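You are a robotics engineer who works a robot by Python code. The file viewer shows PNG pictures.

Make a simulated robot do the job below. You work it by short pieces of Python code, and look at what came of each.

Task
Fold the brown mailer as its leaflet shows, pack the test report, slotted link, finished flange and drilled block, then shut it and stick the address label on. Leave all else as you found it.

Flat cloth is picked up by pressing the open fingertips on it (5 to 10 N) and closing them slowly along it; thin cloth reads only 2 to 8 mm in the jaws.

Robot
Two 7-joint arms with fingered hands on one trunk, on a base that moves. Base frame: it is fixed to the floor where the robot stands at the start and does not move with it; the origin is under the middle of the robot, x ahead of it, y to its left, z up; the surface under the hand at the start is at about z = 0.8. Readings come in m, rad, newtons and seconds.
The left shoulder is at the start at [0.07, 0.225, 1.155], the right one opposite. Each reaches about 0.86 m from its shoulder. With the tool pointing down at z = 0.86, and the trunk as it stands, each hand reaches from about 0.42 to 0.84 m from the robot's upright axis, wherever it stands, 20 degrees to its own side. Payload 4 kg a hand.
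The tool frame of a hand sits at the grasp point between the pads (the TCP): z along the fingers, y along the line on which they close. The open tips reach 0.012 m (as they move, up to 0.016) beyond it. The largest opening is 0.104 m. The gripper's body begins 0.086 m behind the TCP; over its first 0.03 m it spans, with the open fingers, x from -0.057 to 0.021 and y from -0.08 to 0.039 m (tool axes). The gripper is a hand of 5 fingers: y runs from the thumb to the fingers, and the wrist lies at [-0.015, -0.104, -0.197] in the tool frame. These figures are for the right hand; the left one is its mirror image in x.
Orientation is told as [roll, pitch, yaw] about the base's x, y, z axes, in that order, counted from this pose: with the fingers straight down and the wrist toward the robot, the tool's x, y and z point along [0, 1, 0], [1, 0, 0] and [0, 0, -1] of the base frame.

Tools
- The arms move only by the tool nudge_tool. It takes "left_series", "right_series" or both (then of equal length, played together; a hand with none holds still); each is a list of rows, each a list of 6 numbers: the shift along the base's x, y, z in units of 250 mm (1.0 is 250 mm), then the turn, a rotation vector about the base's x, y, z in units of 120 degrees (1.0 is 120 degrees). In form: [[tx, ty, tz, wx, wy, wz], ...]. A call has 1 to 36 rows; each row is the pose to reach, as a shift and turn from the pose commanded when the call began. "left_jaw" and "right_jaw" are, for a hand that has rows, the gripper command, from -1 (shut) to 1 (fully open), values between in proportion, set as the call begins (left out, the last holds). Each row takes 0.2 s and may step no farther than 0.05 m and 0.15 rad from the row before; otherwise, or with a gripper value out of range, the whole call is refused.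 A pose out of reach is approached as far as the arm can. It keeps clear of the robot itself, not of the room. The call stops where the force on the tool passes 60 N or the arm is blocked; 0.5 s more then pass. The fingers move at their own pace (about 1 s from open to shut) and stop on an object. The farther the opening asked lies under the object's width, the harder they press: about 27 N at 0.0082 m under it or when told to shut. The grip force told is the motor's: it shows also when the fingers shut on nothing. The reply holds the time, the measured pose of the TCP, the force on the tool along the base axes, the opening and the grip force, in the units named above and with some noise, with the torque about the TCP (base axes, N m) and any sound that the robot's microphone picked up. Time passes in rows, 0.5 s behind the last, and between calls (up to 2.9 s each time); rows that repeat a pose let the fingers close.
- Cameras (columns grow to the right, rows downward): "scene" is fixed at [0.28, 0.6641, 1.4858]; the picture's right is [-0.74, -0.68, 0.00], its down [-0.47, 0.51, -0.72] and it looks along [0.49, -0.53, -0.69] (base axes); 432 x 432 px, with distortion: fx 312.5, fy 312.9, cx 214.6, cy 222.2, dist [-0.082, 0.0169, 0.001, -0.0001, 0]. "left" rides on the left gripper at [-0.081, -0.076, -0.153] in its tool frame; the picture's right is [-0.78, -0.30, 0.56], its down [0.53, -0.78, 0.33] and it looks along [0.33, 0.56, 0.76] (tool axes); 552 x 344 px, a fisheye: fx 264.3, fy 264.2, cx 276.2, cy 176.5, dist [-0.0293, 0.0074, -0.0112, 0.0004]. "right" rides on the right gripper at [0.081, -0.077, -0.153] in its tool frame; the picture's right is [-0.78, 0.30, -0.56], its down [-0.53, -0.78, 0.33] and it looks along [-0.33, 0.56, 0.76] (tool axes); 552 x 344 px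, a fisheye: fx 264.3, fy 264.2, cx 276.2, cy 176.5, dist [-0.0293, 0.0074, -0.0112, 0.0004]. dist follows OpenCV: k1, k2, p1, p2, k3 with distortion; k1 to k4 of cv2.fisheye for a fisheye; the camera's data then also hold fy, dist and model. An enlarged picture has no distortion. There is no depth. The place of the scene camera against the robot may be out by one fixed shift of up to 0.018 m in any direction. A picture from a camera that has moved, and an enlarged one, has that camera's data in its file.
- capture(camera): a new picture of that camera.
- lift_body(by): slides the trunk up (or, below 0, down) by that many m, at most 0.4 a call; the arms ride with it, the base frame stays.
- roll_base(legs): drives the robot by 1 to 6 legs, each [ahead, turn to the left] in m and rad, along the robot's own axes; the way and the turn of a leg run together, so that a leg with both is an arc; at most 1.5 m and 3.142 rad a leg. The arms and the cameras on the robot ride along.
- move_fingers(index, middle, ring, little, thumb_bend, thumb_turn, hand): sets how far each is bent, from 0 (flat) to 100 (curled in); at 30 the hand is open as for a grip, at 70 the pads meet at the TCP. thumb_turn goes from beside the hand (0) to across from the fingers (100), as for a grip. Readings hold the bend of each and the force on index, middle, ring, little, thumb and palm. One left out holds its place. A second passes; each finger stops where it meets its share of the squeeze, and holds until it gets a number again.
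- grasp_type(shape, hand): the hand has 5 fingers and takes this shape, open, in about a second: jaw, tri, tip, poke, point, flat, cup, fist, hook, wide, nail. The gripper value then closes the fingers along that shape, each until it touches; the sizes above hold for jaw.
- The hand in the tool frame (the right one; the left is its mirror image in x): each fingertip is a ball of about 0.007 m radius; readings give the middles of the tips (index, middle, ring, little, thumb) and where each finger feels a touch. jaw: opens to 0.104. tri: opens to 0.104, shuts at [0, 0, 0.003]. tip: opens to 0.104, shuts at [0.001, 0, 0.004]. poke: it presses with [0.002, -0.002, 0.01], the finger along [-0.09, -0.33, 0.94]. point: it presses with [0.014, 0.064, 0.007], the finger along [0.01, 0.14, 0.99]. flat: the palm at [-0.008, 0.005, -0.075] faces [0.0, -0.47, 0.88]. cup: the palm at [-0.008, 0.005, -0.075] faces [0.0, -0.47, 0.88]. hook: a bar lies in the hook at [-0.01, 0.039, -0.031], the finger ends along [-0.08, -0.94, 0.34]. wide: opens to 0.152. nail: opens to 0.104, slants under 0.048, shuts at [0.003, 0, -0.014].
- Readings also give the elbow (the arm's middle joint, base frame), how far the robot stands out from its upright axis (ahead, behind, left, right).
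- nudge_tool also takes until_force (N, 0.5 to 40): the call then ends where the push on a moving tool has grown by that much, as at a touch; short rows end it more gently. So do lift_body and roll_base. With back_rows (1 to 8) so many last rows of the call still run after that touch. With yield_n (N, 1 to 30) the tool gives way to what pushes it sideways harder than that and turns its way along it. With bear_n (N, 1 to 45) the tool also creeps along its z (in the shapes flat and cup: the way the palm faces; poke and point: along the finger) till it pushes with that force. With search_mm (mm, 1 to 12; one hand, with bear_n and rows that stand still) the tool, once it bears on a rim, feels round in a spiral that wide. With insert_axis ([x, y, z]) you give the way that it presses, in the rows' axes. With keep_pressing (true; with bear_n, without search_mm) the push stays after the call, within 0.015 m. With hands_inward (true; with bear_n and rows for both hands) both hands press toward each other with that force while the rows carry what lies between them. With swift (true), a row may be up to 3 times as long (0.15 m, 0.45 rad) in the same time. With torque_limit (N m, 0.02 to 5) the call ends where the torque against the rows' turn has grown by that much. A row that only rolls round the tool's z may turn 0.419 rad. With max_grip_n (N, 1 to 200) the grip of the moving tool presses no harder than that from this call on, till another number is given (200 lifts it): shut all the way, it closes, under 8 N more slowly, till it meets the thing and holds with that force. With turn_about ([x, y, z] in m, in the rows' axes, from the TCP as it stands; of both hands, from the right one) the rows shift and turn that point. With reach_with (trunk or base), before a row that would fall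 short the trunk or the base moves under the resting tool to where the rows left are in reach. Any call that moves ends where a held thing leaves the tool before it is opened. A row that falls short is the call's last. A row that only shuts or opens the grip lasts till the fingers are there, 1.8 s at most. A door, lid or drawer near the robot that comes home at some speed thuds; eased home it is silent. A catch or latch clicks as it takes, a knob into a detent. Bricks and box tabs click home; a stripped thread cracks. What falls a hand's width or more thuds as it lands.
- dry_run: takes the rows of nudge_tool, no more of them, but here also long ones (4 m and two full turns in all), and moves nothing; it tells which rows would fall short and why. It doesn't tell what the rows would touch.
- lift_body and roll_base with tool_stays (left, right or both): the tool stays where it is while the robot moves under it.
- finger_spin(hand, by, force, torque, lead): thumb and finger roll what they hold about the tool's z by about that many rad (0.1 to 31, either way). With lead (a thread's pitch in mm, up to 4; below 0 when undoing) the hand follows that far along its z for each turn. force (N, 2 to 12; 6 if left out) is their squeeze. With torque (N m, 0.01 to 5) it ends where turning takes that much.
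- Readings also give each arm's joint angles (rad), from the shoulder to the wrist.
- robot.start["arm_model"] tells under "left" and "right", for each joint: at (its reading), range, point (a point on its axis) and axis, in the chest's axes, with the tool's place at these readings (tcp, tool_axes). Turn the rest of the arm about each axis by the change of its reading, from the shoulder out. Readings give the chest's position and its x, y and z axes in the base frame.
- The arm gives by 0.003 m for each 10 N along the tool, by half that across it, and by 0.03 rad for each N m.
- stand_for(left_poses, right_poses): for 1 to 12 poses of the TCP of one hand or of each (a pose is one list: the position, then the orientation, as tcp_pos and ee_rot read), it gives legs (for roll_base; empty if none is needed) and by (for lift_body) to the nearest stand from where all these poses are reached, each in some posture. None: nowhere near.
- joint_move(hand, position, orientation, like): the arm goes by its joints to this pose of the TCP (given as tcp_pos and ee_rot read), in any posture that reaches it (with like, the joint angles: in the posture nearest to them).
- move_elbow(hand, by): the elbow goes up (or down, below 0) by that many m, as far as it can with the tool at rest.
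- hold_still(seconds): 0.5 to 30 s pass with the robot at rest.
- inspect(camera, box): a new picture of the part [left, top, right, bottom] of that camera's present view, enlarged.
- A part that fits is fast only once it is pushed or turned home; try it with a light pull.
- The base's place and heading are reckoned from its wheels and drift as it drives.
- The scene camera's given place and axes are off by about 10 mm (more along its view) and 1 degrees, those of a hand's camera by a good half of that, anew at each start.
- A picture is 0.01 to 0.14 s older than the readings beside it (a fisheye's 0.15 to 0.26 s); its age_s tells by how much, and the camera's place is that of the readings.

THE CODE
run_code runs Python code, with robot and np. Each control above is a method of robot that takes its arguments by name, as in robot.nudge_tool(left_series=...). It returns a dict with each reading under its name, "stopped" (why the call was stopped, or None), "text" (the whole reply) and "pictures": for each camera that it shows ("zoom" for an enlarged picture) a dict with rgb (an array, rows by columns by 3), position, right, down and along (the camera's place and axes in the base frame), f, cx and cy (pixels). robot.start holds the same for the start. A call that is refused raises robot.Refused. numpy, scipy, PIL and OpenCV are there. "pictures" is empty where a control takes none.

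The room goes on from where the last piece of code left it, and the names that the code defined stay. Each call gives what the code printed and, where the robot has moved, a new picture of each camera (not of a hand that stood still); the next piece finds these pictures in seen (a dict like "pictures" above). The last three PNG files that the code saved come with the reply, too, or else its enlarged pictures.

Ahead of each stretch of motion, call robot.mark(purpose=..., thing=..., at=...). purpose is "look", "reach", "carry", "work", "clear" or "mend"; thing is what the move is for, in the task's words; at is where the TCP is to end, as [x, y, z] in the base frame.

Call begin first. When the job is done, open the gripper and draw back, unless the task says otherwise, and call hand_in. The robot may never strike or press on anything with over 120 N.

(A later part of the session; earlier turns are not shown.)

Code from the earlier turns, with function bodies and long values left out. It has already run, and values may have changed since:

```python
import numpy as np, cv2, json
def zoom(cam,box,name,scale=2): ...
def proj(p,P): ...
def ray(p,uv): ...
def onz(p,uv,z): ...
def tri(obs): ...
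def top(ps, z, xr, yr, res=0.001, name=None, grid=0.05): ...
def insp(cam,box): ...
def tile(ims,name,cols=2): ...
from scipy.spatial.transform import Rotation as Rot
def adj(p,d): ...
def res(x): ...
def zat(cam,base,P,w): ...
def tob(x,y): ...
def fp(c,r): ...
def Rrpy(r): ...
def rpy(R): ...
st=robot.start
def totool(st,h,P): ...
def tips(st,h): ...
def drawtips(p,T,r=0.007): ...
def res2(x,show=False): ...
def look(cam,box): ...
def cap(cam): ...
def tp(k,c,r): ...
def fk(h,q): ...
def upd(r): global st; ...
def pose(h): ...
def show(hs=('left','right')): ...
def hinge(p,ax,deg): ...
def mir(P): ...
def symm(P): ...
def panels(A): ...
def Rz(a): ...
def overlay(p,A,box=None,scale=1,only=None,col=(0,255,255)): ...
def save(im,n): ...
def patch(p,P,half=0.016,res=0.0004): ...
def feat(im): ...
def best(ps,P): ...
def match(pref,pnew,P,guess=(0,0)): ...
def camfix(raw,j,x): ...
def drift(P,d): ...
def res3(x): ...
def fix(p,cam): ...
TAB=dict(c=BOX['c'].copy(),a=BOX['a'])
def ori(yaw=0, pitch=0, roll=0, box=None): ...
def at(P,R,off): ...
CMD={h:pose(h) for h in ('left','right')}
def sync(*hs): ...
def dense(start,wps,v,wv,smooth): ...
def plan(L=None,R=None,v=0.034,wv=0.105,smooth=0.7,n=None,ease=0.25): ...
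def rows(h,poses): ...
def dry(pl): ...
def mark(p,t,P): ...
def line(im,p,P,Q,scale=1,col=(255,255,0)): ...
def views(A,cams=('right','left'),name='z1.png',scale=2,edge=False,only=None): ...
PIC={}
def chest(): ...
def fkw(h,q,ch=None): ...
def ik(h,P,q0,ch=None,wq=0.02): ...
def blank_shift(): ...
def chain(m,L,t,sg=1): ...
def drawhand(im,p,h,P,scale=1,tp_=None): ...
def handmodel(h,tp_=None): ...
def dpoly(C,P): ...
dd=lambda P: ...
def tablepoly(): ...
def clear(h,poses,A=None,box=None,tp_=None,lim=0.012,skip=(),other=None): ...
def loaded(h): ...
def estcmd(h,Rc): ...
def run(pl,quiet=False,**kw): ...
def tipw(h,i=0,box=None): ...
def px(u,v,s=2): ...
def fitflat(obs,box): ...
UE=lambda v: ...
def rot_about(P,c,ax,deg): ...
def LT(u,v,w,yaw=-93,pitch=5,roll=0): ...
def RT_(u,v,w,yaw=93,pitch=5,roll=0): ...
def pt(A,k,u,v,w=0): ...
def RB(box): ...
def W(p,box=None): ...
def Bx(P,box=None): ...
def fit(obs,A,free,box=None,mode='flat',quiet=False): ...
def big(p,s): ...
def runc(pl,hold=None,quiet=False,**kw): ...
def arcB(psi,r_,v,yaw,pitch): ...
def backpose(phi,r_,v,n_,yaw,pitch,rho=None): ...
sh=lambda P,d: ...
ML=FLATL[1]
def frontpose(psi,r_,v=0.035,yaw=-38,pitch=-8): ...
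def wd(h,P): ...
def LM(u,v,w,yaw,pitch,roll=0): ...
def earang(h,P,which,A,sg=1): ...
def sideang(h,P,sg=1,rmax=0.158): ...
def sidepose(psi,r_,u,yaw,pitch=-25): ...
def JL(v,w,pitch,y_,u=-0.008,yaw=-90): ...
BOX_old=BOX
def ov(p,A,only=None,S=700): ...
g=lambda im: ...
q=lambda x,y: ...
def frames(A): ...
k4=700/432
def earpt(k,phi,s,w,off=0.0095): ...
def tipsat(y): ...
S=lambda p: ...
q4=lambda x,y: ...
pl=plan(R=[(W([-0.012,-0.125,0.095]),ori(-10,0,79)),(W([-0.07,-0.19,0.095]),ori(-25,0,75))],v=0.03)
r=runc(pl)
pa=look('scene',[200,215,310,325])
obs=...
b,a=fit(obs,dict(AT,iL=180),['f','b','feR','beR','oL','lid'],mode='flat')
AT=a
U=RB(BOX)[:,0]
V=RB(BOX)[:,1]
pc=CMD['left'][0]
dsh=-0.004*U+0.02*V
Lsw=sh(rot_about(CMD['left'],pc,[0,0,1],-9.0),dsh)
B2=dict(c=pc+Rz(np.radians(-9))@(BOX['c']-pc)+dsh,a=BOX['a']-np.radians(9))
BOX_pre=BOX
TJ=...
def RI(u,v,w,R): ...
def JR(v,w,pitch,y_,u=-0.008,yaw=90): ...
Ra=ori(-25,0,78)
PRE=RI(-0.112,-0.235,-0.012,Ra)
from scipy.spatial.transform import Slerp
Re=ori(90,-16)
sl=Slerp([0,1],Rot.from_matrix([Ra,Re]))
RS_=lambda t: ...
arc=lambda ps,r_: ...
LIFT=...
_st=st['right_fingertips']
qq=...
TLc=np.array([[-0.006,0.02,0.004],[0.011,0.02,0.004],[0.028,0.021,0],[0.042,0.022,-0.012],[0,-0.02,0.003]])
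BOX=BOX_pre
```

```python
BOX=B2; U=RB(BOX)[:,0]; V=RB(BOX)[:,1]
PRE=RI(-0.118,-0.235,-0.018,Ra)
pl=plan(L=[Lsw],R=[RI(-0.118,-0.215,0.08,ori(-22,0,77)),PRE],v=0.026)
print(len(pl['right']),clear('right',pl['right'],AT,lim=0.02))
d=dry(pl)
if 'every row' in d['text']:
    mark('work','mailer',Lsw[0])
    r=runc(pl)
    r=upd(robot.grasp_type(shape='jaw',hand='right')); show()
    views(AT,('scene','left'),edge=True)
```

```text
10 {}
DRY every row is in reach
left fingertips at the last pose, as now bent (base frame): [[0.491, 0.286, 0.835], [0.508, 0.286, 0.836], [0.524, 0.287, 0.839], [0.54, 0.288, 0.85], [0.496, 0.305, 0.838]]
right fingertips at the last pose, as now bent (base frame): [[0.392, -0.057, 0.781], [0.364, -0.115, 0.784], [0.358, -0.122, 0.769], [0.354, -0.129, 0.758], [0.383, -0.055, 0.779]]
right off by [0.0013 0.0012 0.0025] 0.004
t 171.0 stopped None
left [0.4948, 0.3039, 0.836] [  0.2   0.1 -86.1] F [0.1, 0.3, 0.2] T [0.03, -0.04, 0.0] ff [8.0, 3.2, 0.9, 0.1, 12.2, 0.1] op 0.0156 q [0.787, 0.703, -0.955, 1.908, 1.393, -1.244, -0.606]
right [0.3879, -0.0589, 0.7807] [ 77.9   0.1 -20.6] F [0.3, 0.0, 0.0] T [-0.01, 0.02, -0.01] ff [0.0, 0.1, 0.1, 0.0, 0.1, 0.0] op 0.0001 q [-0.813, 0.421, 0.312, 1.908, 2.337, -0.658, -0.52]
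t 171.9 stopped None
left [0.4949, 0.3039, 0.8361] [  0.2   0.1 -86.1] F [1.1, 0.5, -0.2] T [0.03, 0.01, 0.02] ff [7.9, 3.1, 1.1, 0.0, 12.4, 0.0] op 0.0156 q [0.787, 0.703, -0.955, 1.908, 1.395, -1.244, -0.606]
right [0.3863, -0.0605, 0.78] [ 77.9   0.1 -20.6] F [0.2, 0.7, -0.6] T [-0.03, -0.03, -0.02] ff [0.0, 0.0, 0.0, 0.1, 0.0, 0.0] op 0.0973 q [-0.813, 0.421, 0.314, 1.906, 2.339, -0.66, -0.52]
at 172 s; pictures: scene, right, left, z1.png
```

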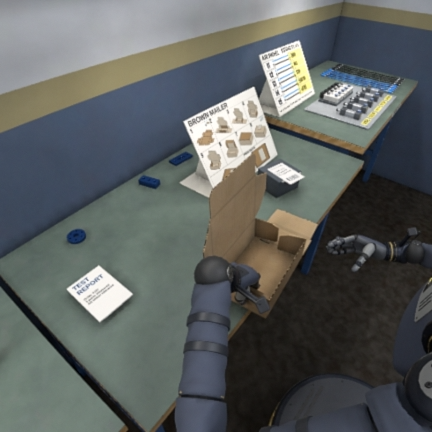

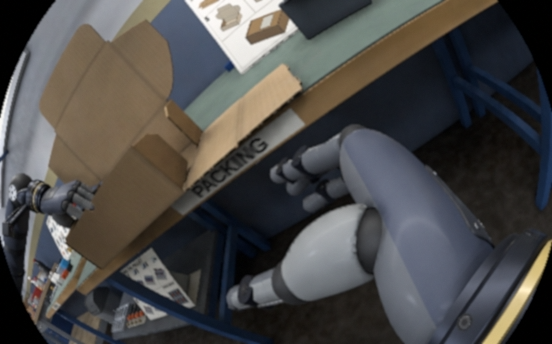

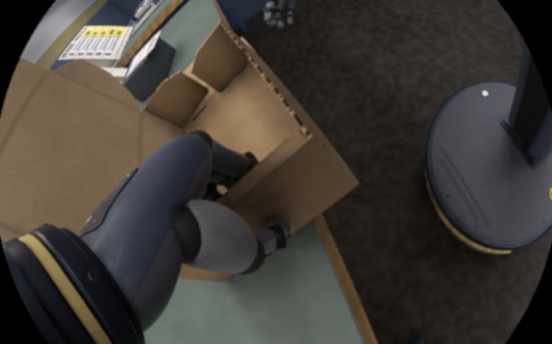

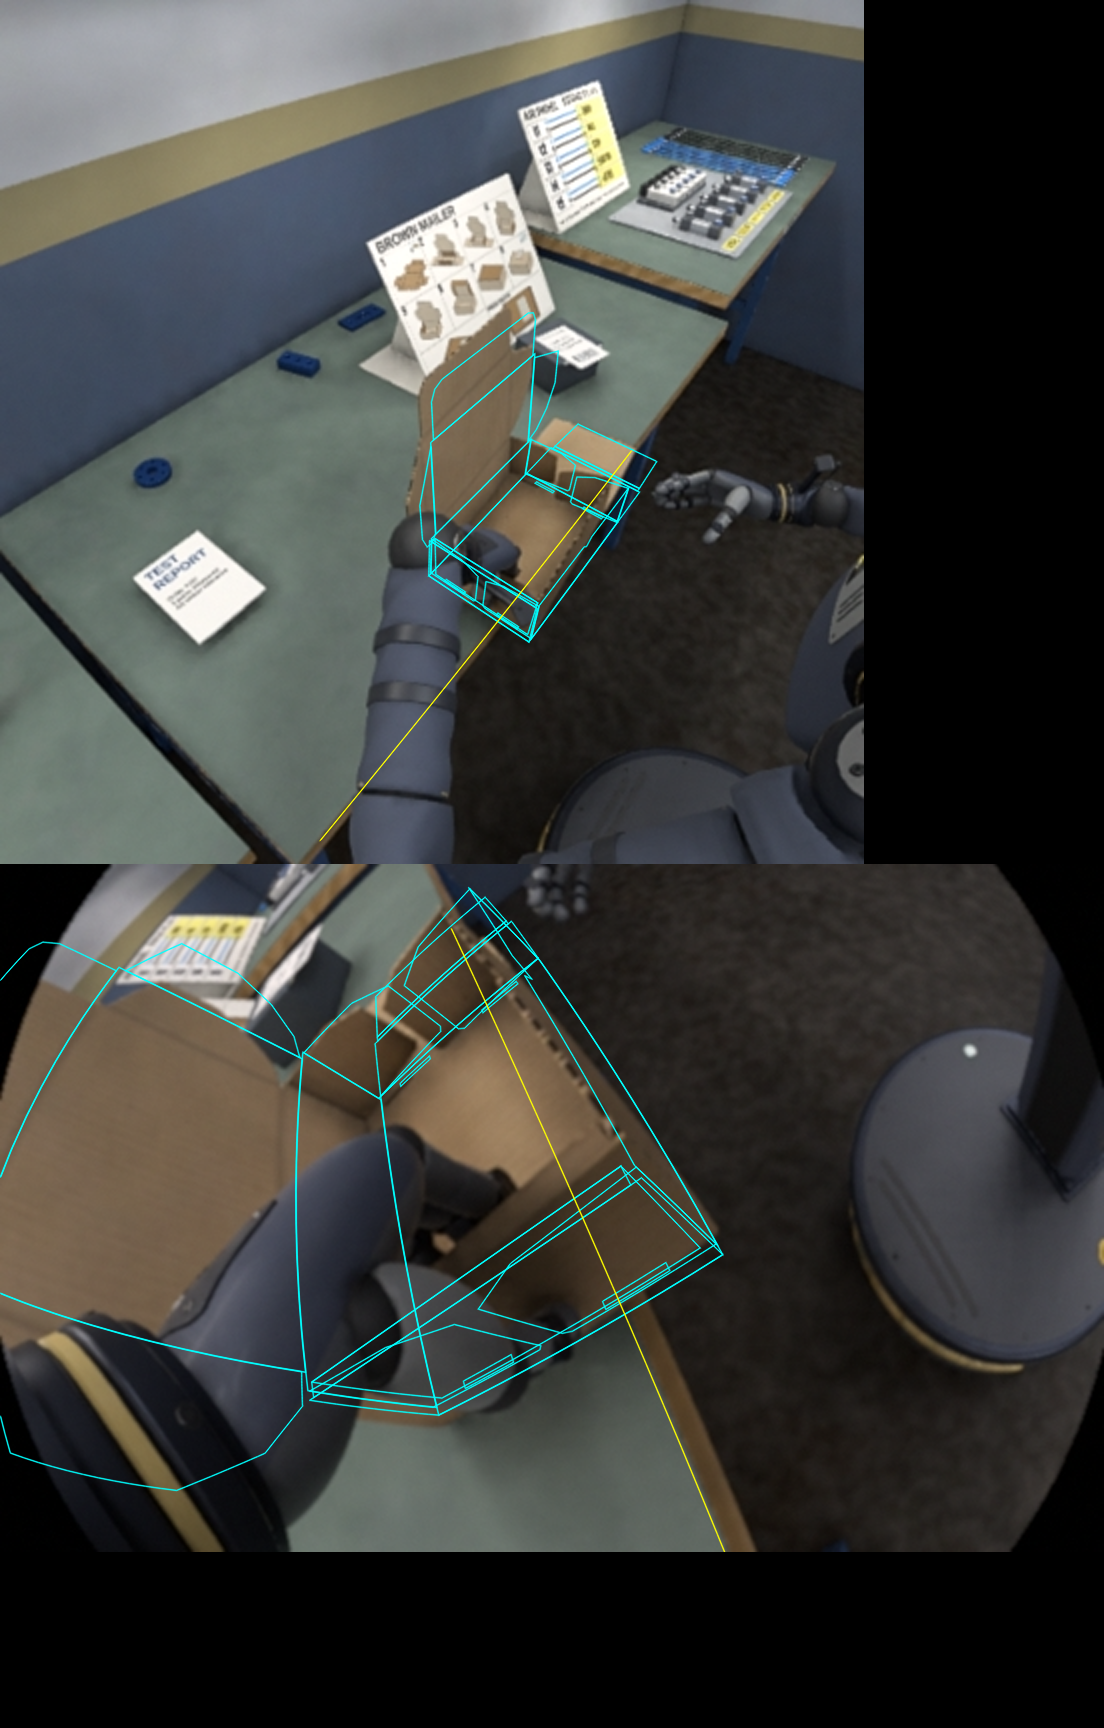

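```python
pa=look('scene',[200,200,330,330]); pb=look('left',[250,110,380,240]); pc_=look('right',[130,50,330,230])
tile([S(pa),g(S(pb)),S(pc_)],'z1.png',2)
```

```text
at 172 s; pictures: z1.png
```

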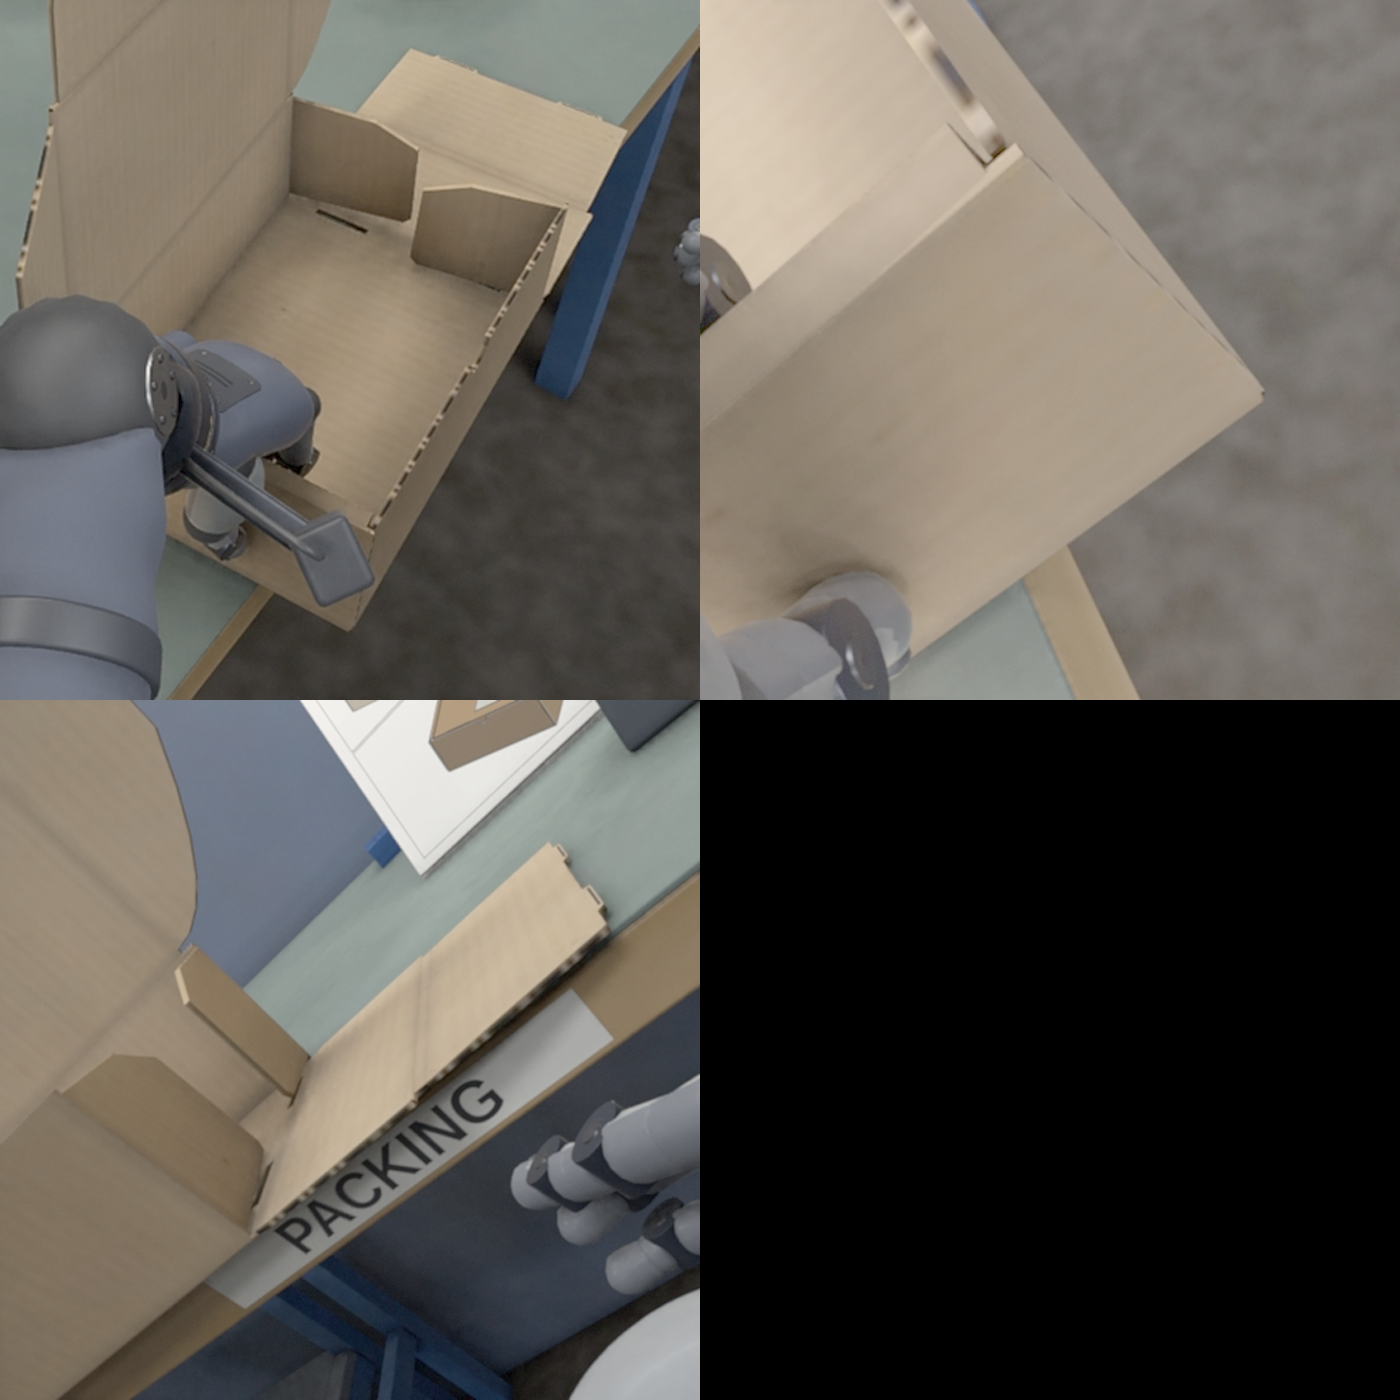

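```python
qs=lambda x,y:((x+.5)/k4-.5,(y+.5)/k4-.5)
obs=[(pa,qs(290,193),'base',0.080,-0.121),(pa,qs(342,221),'base',0.042,-0.117),(pa,qs(592,214),'oR',-0.080,-0.202),(pa,qs(627,130),'iR',-0.0735,-0.2842),(pa,qs(411,50),'iR',0.0735,-0.2842),(pa,qs(566,206),'f',-0.157,-0.121),(pa,qs(349,631),'oL',-0.08,0.1253),(pa,qs(372,526),'f',-0.157,0.121),(pa,qs(292,96),'b',0.157,-0.121),
(pb,q(563,395),'oL',-0.08,0.1253),(pb,q(316,146),'oL',-0.08,0.202),(pb,q(297,152),'f',-0.157,0.121),
(pc_,q(606,225),'iR',-0.0735,-0.2842),(pc_,q(549,143),'iR',0.0735,-0.2842),(pc_,q(414,400),'oR',-0.08,-0.202),(pc_,q(252,532),'base',-0.08,-0.1235),(pc_,q(60,392),'f',-0.157,-0.121),(pc_,q(192,246),'b',0.157,-0.121)]
b,a=fit(obs,AT,['f','b','oL','oR'],mode='full')
b,a=fit(obs,AT,['f','b','oL'],mode='flat')
BOX=b; AT=a; U=RB(BOX)[:,0]; V=RB(BOX)[:,1]
print(Bx(tips(st,'left')).round(4)); print([round(UE(v),3) for v in (0.125,0,-0.125,-0.28)], np.degrees(BOX['a']-TAB['a']))
print(Bx(tips(st,'right')).round(4))
# table edge as seen by the right camera
for uv in ((612,232),(698,173),(60,690)): print(Bx(onz(pc_,q(*uv),0.80)).round(3))
```

```text
res mm [1.2 0.7 0.1 0.4 1.7 1.7 2.7 1.7 1.6 1.2 1.  1.7 0.8 0.7 1.  1.7 1.1 1.2]
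{'b': 86.5, 'lid': -4.0, 'dL': 27.5, 'beL': 90.0, 'f': 91.8, 'feL': 90.0, 'oL': 93.4, 'iL': 180.0, 'feR': 98.0, 'beR': 82.0, 'oR': 1.5} shift [0.0091 0.004  0.0031] turn 5.9 [1.  0.7]
res mm [1.3 0.5 0.7 1.  1.9 0.6 3.3 4.1 1.7 2.4 0.2 4.7 3.7 1.7 2.4 3.6 0.8 1.2]
{'b': 86.2, 'lid': -4.0, 'dL': 27.5, 'beL': 90.0, 'f': 92.4, 'feL': 90.0, 'oL': 97.3, 'iL': 180.0, 'feR': 98.0, 'beR': 82.0} shift [0.0097 0.0025 0.    ] turn 5.9 [0. 0.]
[[-0.0215  0.114   0.032 ]
 [-0.0056  0.113   0.0331]
 [ 0.0114  0.1124  0.0353]
 [ 0.0269  0.1084  0.0466]
 [-0.0147  0.132   0.0337]]
[np.float64(-0.023), np.float64(-0.035), np.float64(-0.047), np.float64(-0.061)] 5.479989271543006
[[-0.1389 -0.2293 -0.017 ]
 [-0.1382 -0.2345 -0.0339]
 [-0.1449 -0.2383 -0.0487]
 [-0.1577 -0.2526 -0.0631]
 [-0.2306 -0.1786 -0.0211]]
[-0.067 -0.283 -0.002]
[-0.076 -0.312 -0.002]
[-0.063  0.013 -0.002]
at 172 s; pictures: none, as the robot has not moved
```

```python
pc=CMD['left'][0]
Lsw2=sh(rot_about(CMD['left'],pc,[0,0,1],-7.5),np.array([0,0,-0.004]))
print(clear('left',[Lsw2],AT,lim=0.02,skip=('oL','iL','sL','feL','beL')))
mark('work','mailer',Lsw2[0])
r=runc(plan(L=[Lsw2],n=4),quiet=True); print(st['left_ft_force'],st['left_finger forces'])
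Lo=sh(Lsw2,np.array([0,0,0.006]))
mark('clear','left wall of the mailer',Lo[0])
r=runc({'left':[Lsw2,sh(Lsw2,np.array([0,0,0.003])),Lo]},left_jaw=-0.25,max_grip_n=200)
pa=look('scene',[200,200,330,330]); pb=look('left',[250,110,380,240]); pc_=look('right',[130,50,330,230])
tile([S(pa),g(S(pb)),S(pc_)],'z1.png',2)
```

```text
{'dL': (np.float64(13.9), 'palm', 0)}
[-0.1, -0.2, 0.2] [8.5, 3.2, 0.3, 0.0, 12.3, 0.1]
t 175.0 stopped None
left [0.4953, 0.3021, 0.8391] [ -0.1  -0.1 -93.4] F [0.1, -0.8, -0.3] T [-0.01, -0.01, 0.02] ff [0.4, 0.0, 0.1, 0.0, 0.0, 0.1] op 0.0374 q [0.817, 0.677, -0.96, 1.854, 1.477, -1.302, -0.745]
right [0.3864, -0.0605, 0.7799] [ 77.9   0.1 -20.6] F [0.7, -0.6, 0.9] T [0.0, -0.02, -0.04] ff [0.1, 0.1, 0.1, 0.0, 0.0, 0.0] op 0.0981 q [-0.813, 0.421, 0.314, 1.906, 2.337, -0.66, -0.52]
at 175 s; pictures: scene, left, z1.png
```

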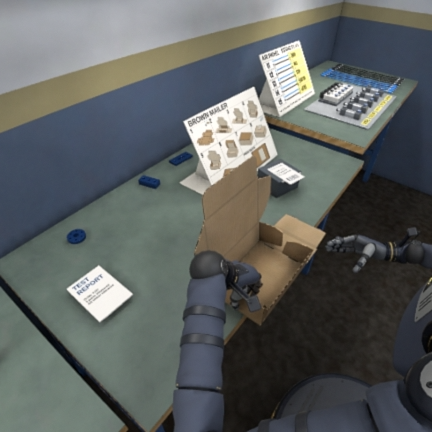

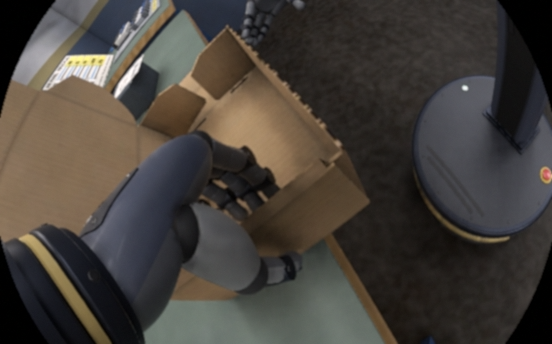

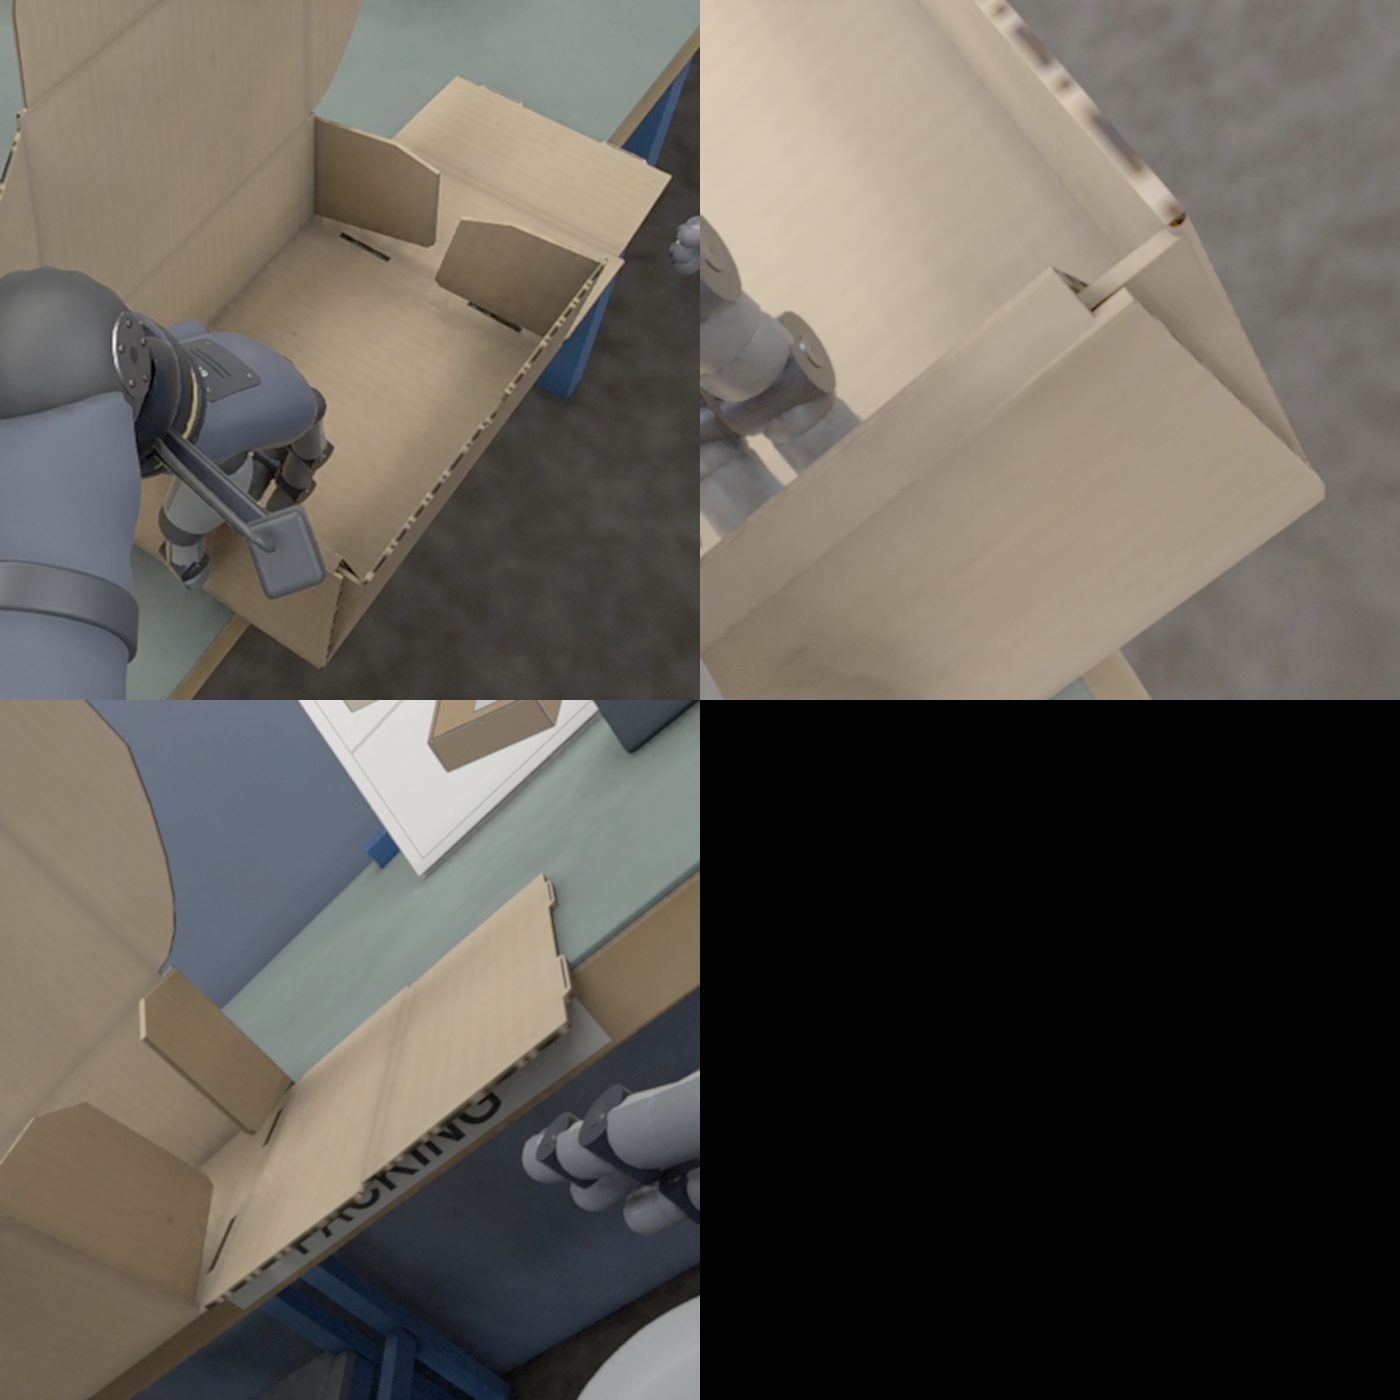

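```python
obs=[(pa,qs(315,213),'base',0.080,-0.121),(pa,qs(365,246),'base',0.042,-0.117),(pa,qs(494,317),'base',-0.042,-0.117),(pa,qs(624,261),'oR',-0.080,-0.202),(pa,qs(670,177),'iR',-0.0735,-0.2842),(pa,qs(457,77),'iR',0.0735,-0.2842),(pa,qs(606,260),'f',-0.157,-0.121),(pa,qs(324,667),'oL',-0.08,0.1253),(pa,qs(364,582),'f',-0.157,0.121),(pa,qs(315,115),'b',0.157,-0.121),(pa,qs(434,243),'beR',0.0858,-0.195),(pa,qs(436,281),'feR',-0.0858,-0.195),
(pb,q(625,490),'oL',-0.08,0.1253),(pb,q(428,290),'oL',-0.08,0.202),(pb,q(480,218),'f',-0.157,0.121),
(pc_,q(567,325),'iR',-0.0735,-0.2842),(pc_,q(542,174),'iR',0.0735,-0.2842),(pc_,q(360,485),'oR',-0.08,-0.202),(pc_,q(203,608),'base',-0.08,-0.1235),(pc_,q(172,266),'b',0.157,-0.121)]
b,a=fit(obs,AT,['f','b','oL','feR','beR'],mode='flat')
BOX=b; AT=a; U=RB(BOX)[:,0]; V=RB(BOX)[:,1]
print(Bx(tips(st,'left')).round(4),st['left_touch']); print([round(UE(v),3) for v in (0.125,0,-0.125,-0.28)], np.degrees(BOX['a']-TAB['a']))
print(Bx(tips(st,'right')).round(4))
pR=cap('right'); c=proj(pR,W([-0.042,-0.286,0])); z1=look('right',[int(c[0])-14,int(c[1])-14,int(c[0])+14,int(c[1])+14])
pL=cap('left'); z2=look('left',[305,140,345,180]); z3=look('right',[40,130,130,260]); z4=look('scene',[235,280,285,330])
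tile([S(z1),g(S(z2)),g(S(z3)),S(z4)],'z1.png',2)
```

```text
res mm [1.3 0.8 0.5 0.9 0.4 1.2 0.7 1.6 1.4 1.1 0.  0.9 1.1 0.5 1.6 1.7 2.1 2.6
 1.3 1.7]
{'b': 84.4, 'lid': -4.0, 'dL': 27.5, 'beL': 90.0, 'f': 83.9, 'feL': 90.0, 'oL': 92.1, 'iL': 180.0, 'feR': 100.1, 'beR': 80.4} shift [-0.0085  0.016   0.    ] turn -5.6 [0. 0.]
[[-0.0264  0.0848  0.0335]
 [-0.0089  0.0837  0.0337]
 [ 0.0077  0.0804  0.0375]
 [ 0.0225  0.0764  0.0487]
 [-0.0123  0.1382  0.035 ]] [[-0.0075, 0.0202, 0.0073], None, None, None, None]
[np.float64(-0.032), np.float64(-0.031), np.float64(-0.031), np.float64(-0.031)] -0.14543787350527138
[[-0.1009 -0.2619 -0.0163]
 [-0.1003 -0.2647 -0.0327]
 [-0.1031 -0.272  -0.0495]
 [-0.1148 -0.2909 -0.0601]
 [-0.206  -0.2149 -0.0217]]
at 175 s; pictures: z1.png
```

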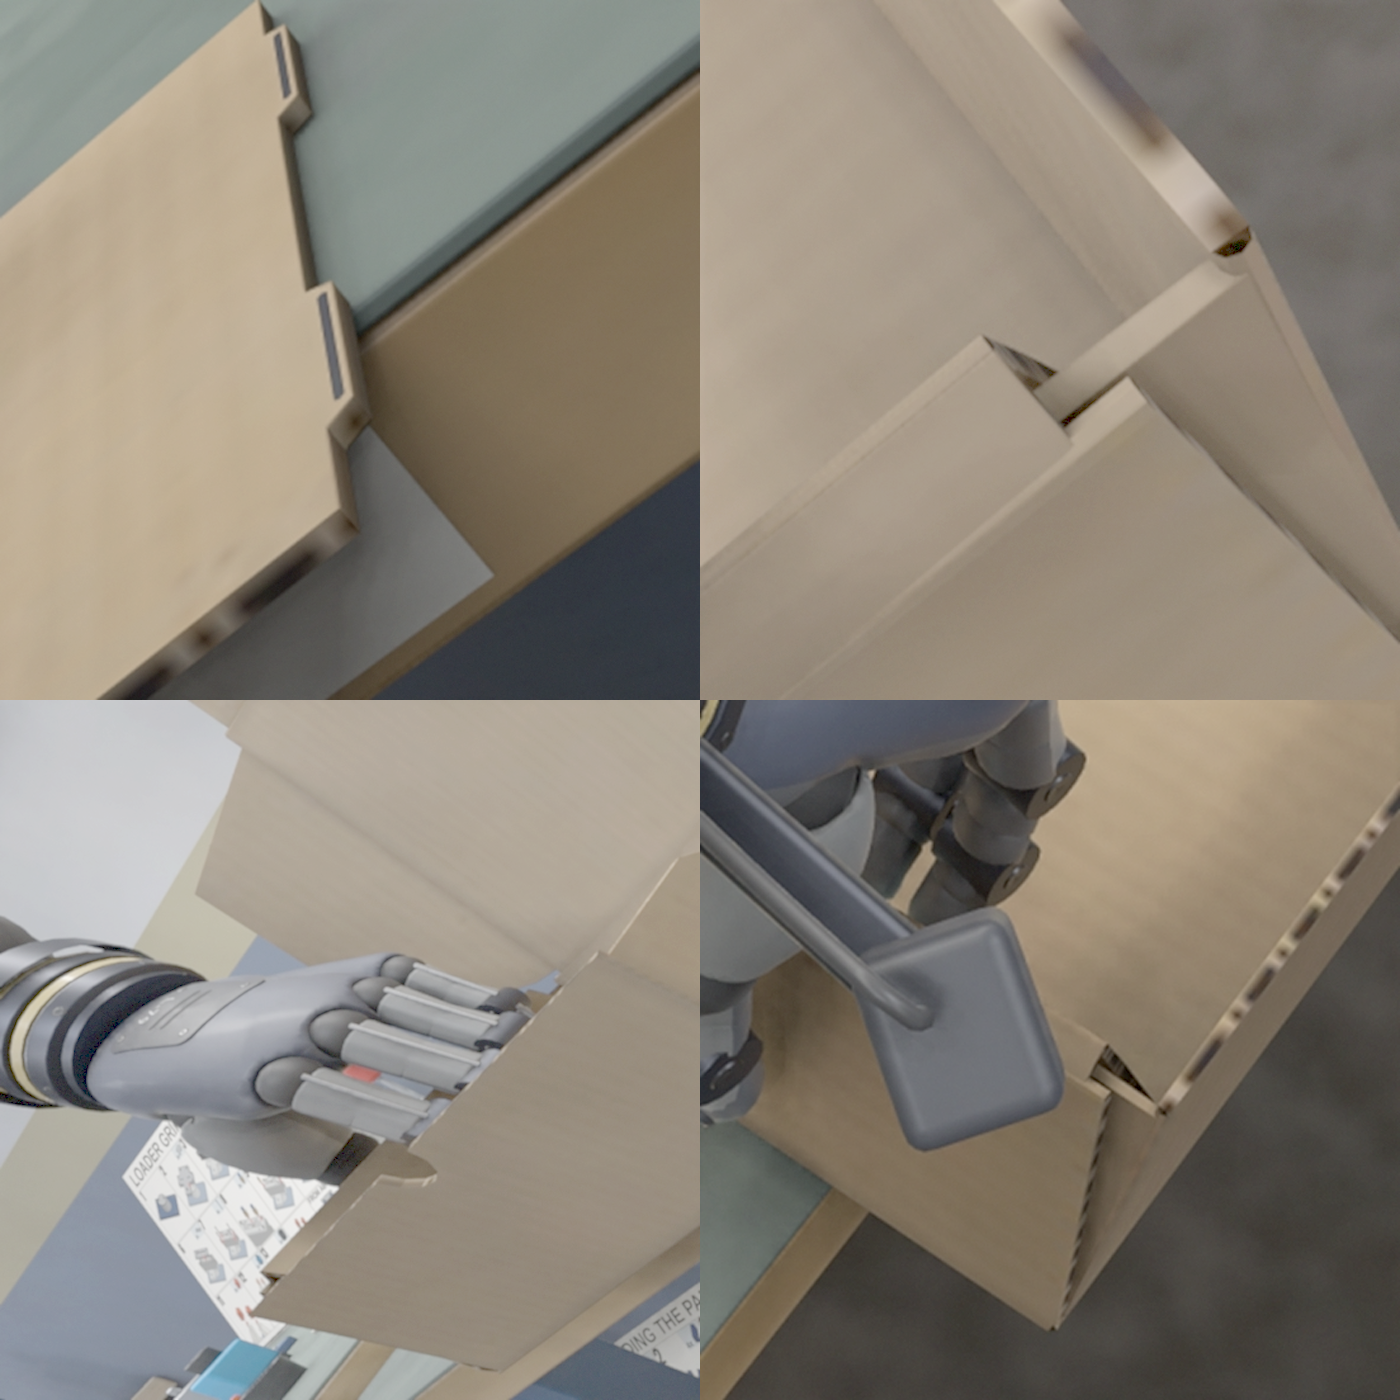

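```python
C5=(W([-0.008,0.119,0.031]),ori(-89,0))
print(clear('left',[C5],dict(AT,b=90),lim=0.02,skip=('oL','iL','sL','feL','beL')))
mark('mend','left inner wall of the mailer',C5[0])
r=runc({'left':plan(L=[C5],n=3)['left']+[C5]*6},left_jaw=-1)
print(Bx(tips(st,'left')).round(4),st['left_gripper_force'])
pa=look('scene',[200,200,330,330]); pb=look('left',[250,110,380,240])
tile([S(pa),g(S(pb))],'z1.png',2)
```

```text
{'base': (np.float64(19.9), 'index3', 0), 'dL': (np.float64(10.1), 'palm', 0)}
t 177.0 stopped None
left [0.502, 0.31, 0.8335] [ -0.2   0.1 -84.4] F [-0.4, 0.5, -0.3] T [-0.02, -0.02, -0.03] ff [10.5, 7.8, 1.9, 0.1, 20.5, 0.1] op 0.0153 q [0.778, 0.714, -0.946, 1.888, 1.395, -1.234, -0.607]
right [0.3864, -0.0605, 0.78] [ 77.9   0.1 -20.6] F [0.2, 0.6, -1.4] T [0.02, -0.03, 0.03] ff [0.1, 0.0, 0.0, 0.0, 0.0, 0.1] op 0.0981 q [-0.813, 0.421, 0.314, 1.906, 2.337, -0.66, -0.52]
[[-0.0152  0.1027  0.0287]
 [ 0.0021  0.1036  0.0282]
 [ 0.0179  0.1044  0.033 ]
 [ 0.033   0.1055  0.044 ]
 [-0.0116  0.1258  0.0326]] 26.6
at 177 s; pictures: scene, left, z1.png
```

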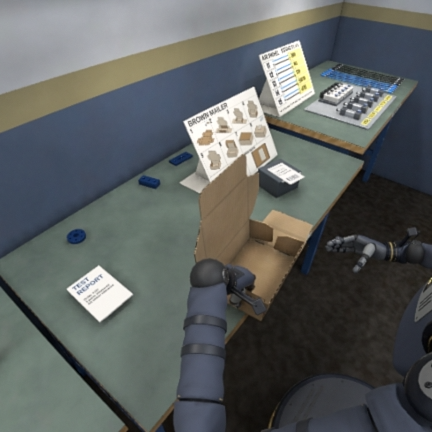

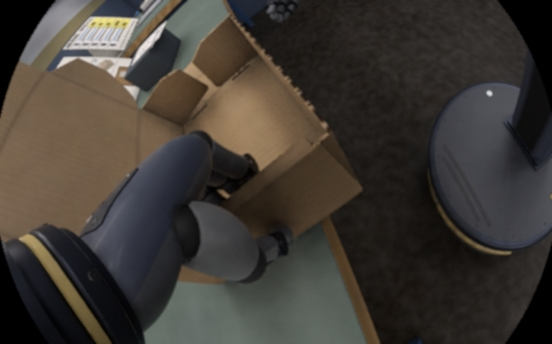

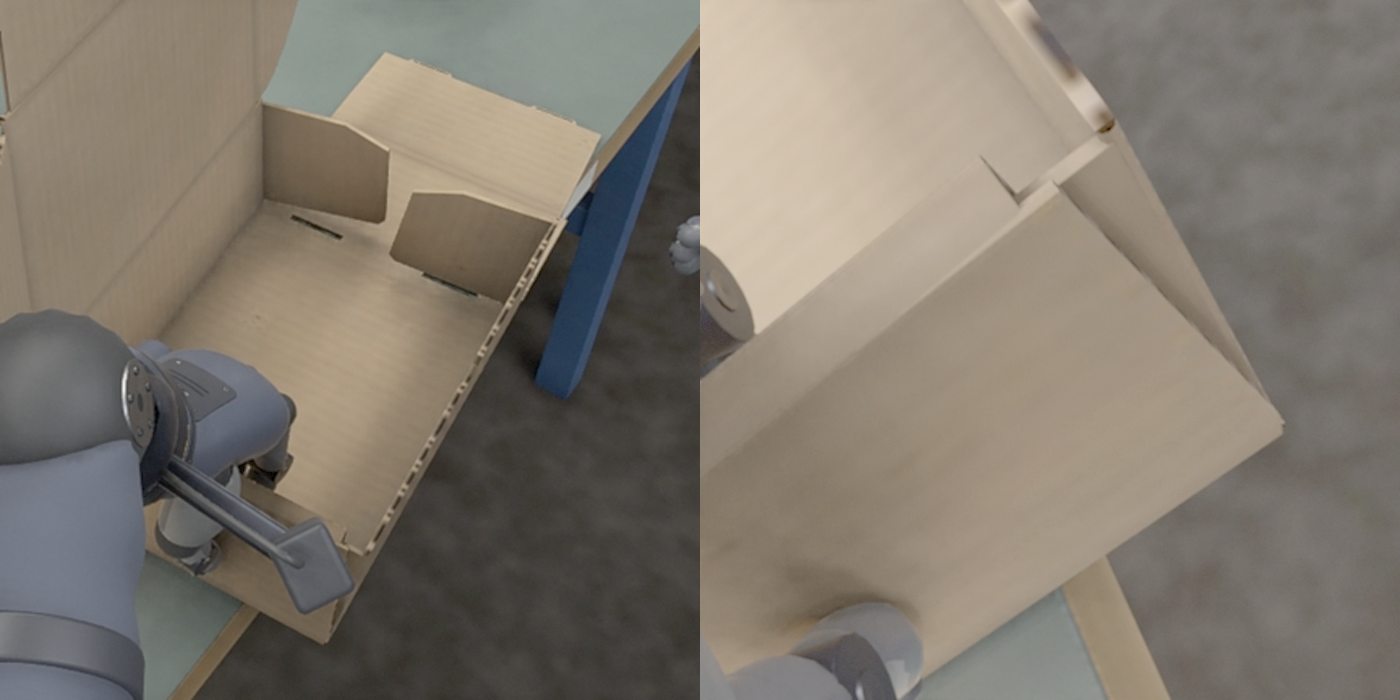

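```python
C6=(C5[0]+np.array([0,0,-0.016]),ori(-91,4))
mark('work','tabs of the left inner wall',C6[0])
r=runc({'left':plan(L=[C6],n=6,ease=0)['left']+[C6]*2},until_force=22)
print(Bx(tips(st,'left')).round(4),st['left_gripper_force'])
pa=look('scene',[200,200,330,330]); pb=look('left',[250,110,380,240])
tile([S(pa),g(S(pb))],'z1.png',2)
```

```text
left off by [ 0.0013 -0.0001  0.0134] 0.024
NOTE ["stopped in row 7 (left hand): the force on the tool changed by as much as was asked; the commanded pose now lies on the row's line, as far along as the tool got"]
t 179.0 stopped stopped in row 7 (left hand): the force on the tool changed by as much as was asked; the commanded pose now lies on the row's line, as far along as the tool got
left [0.5044, 0.3104, 0.83] [  0.5   2.8 -85.9] F [-0.7, 1.9, 3.3] T [-0.06, 0.01, -0.07] ff [9.9, 7.0, 0.8, 0.1, 19.8, 0.1] op 0.0132 q [0.806, 0.689, -0.972, 1.874, 1.365, -1.272, -0.611]
right [0.3859, -0.0604, 0.7804] [ 77.9   0.1 -20.7] F [0.3, -0.1, -0.1] T [0.0, 0.0, -0.04] ff [0.1, 0.0, 0.0, 0.0, 0.0, 0.0] op 0.0981 q [-0.813, 0.421, 0.314, 1.908, 2.337, -0.658, -0.518]
[[-0.0122  0.1042  0.0251]
 [ 0.0042  0.1064  0.0239]
 [ 0.0206  0.1056  0.0289]
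 [ 0.0349  0.1041  0.0403]
 [-0.0092  0.1238  0.0285]] 26.9
at 179 s; pictures: scene, left, z1.png
```

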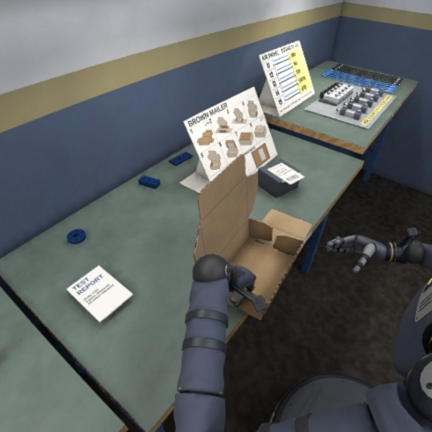

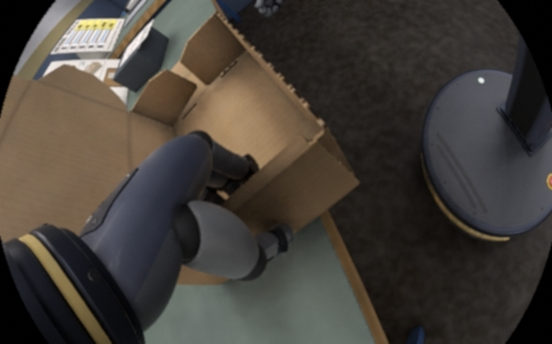

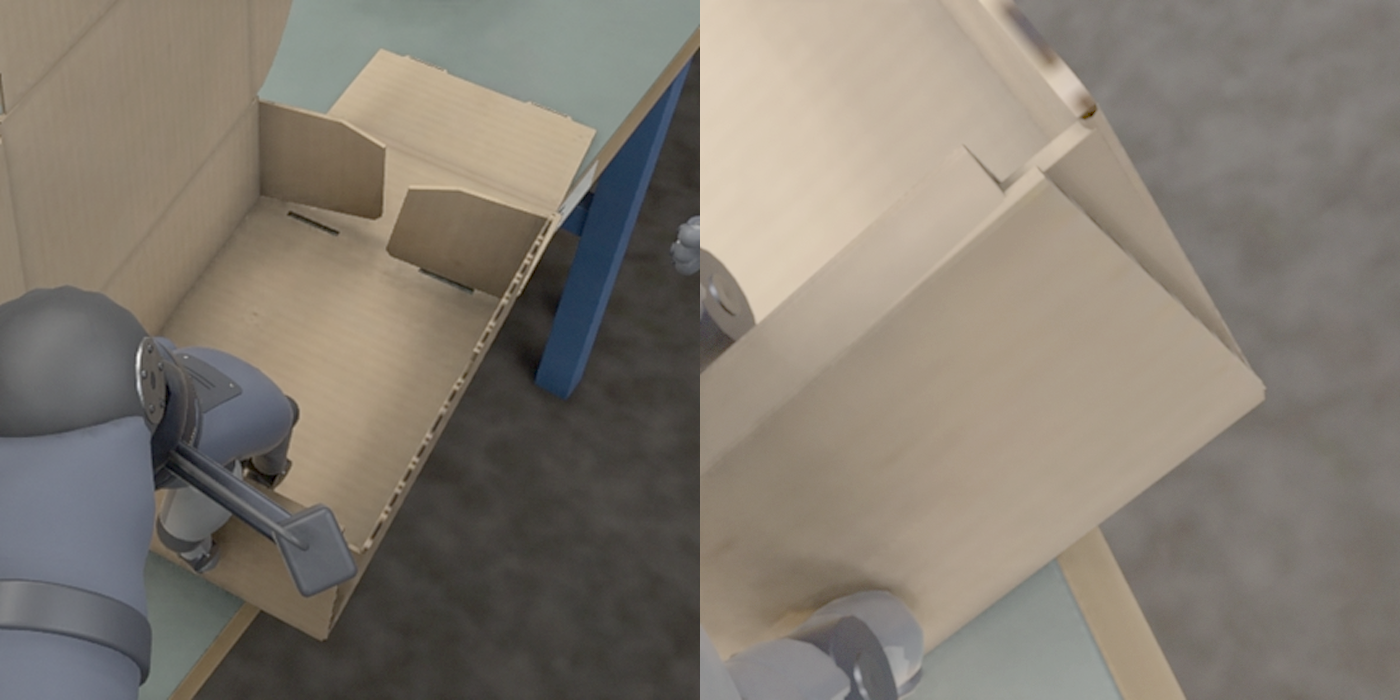

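```python
def scenefit(pa,pk,extra=(),free=('f','b','oL','feR','beR'),mode='flat'):
    names={'bbr':('base',0.080,-0.121),'sRf':('base',0.042,-0.117),'sRn':('base',-0.042,-0.117),'iRn':('iR',-0.0735,-0.2842),'iRf':('iR',0.0735,-0.2842),'ftr':('f',-0.157,-0.121),'ftl':('f',-0.157,0.121),'oLb':('oL',-0.08,0.1253),'btr':('b',0.157,-0.121),'beR':('beR',0.0858,-0.195),'feR':('feR',-0.0858,-0.195),'oRt':('oR',-0.08,-0.202)}
    global BOX,AT,U,V
    b,a=fit([(pa,qs(*uv),*names[k]) for k,uv in pk.items()]+list(extra),AT,list(free),mode=mode)
    BOX=b; AT=a; U=RB(BOX)[:,0]; V=RB(BOX)[:,1]
    print('edge',[round(float(UE(v)),3) for v in (0.125,0,-0.125,-0.28)], 'yaw',np.degrees(BOX['a']-TAB['a']).round(1))
scenefit(pa,dict(bbr=(261,194),sRf=(313,223),sRn=(446,281),iRn=(596,131),iRf=(382,49),ftr=(554,214),ftl=(361,549),oLb=(327,640),btr=(259,98),beR=(381,216),feR=(388,254)),[(pb,q(565,395),'oL',-0.08,0.1253),(pb,q(342,168),'oL',-0.08,0.202),(pb,q(390,112),'f',-0.157,0.121)])
print(Bx(tips(st,'left')).round(4))
OV=(W([0.0,-0.122,0.112]),ori(-8,0,76))
P1=(CMD['right'][0]+np.array([-0.005,0.02,0.11]),ori(-22,0,77))
pl=plan(R=[P1,(W([-0.07,-0.17,0.125]),ori(-16,0,76)),(W([-0.02,-0.15,0.135]),ori(-10,0,76))],v=0.036)
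print(len(pl['right']),clear('right',pl['right'],AT,lim=0.025))
```

```text
res mm [0.7 0.7 1.  0.6 0.8 0.6 1.5 0.8 1.8 0.2 0.2 1.3 0.4 1.4]
{'b': 84.5, 'lid': -4.0, 'dL': 27.5, 'beL': 90.0, 'f': 84.9, 'feL': 90.0, 'oL': 93.3, 'iL': 180.0, 'feR': 101.5, 'beR': 82.2} shift [ 0.0208 -0.0037  0.    ] turn 6.4 [0. 0.]
edge [-0.032, -0.046, -0.059, -0.076] yaw 6.2
[[-0.0207  0.1109  0.0251]
 [-0.0043  0.1113  0.0239]
 [ 0.012   0.1087  0.0289]
 [ 0.026   0.1055  0.0403]
 [-0.0156  0.13    0.0285]]
9 {}
at 179 s; pictures: none, as the robot has not moved
```

```python
mark('reach','right ears of the mailer',pl['right'][-1][0])
r=runc(pl)
pR=cap('right')
zs=[]
for P,w in (([-0.042,0.117,0.0],30),([0.042,0.117,0.0],30),([0,0.117,0.035],110)):
    c=proj(pR,W(P)); zs.append(look('right',[int(c[0])-w//2,int(c[1])-w//2,int(c[0])+w//2,int(c[1])+w//2]))
tile([g(S(z)) for z in zs],'z1.png',2)
```

```text
t 181.9 stopped None
left [0.5036, 0.3103, 0.8304] [  0.5   2.8 -86. ] F [-0.3, 0.2, 4.0] T [-0.06, 0.01, -0.09] ff [10.0, 6.2, 2.9, 0.0, 19.8, 0.0] op 0.0136 q [0.806, 0.688, -0.972, 1.874, 1.365, -1.272, -0.611]
right [0.5507, 0.0379, 0.936] [76.   0.   1.1] F [-1.2, 0.1, 0.3] T [-0.03, -0.01, 0.0] ff [0.0, 0.0, 0.1, 0.0, 0.0, 0.0] op 0.0981 q [0.061, 1.094, -0.361, 1.963, 2.232, -0.391, 0.162]
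at 182 s; pictures: scene, right, z1.png
```

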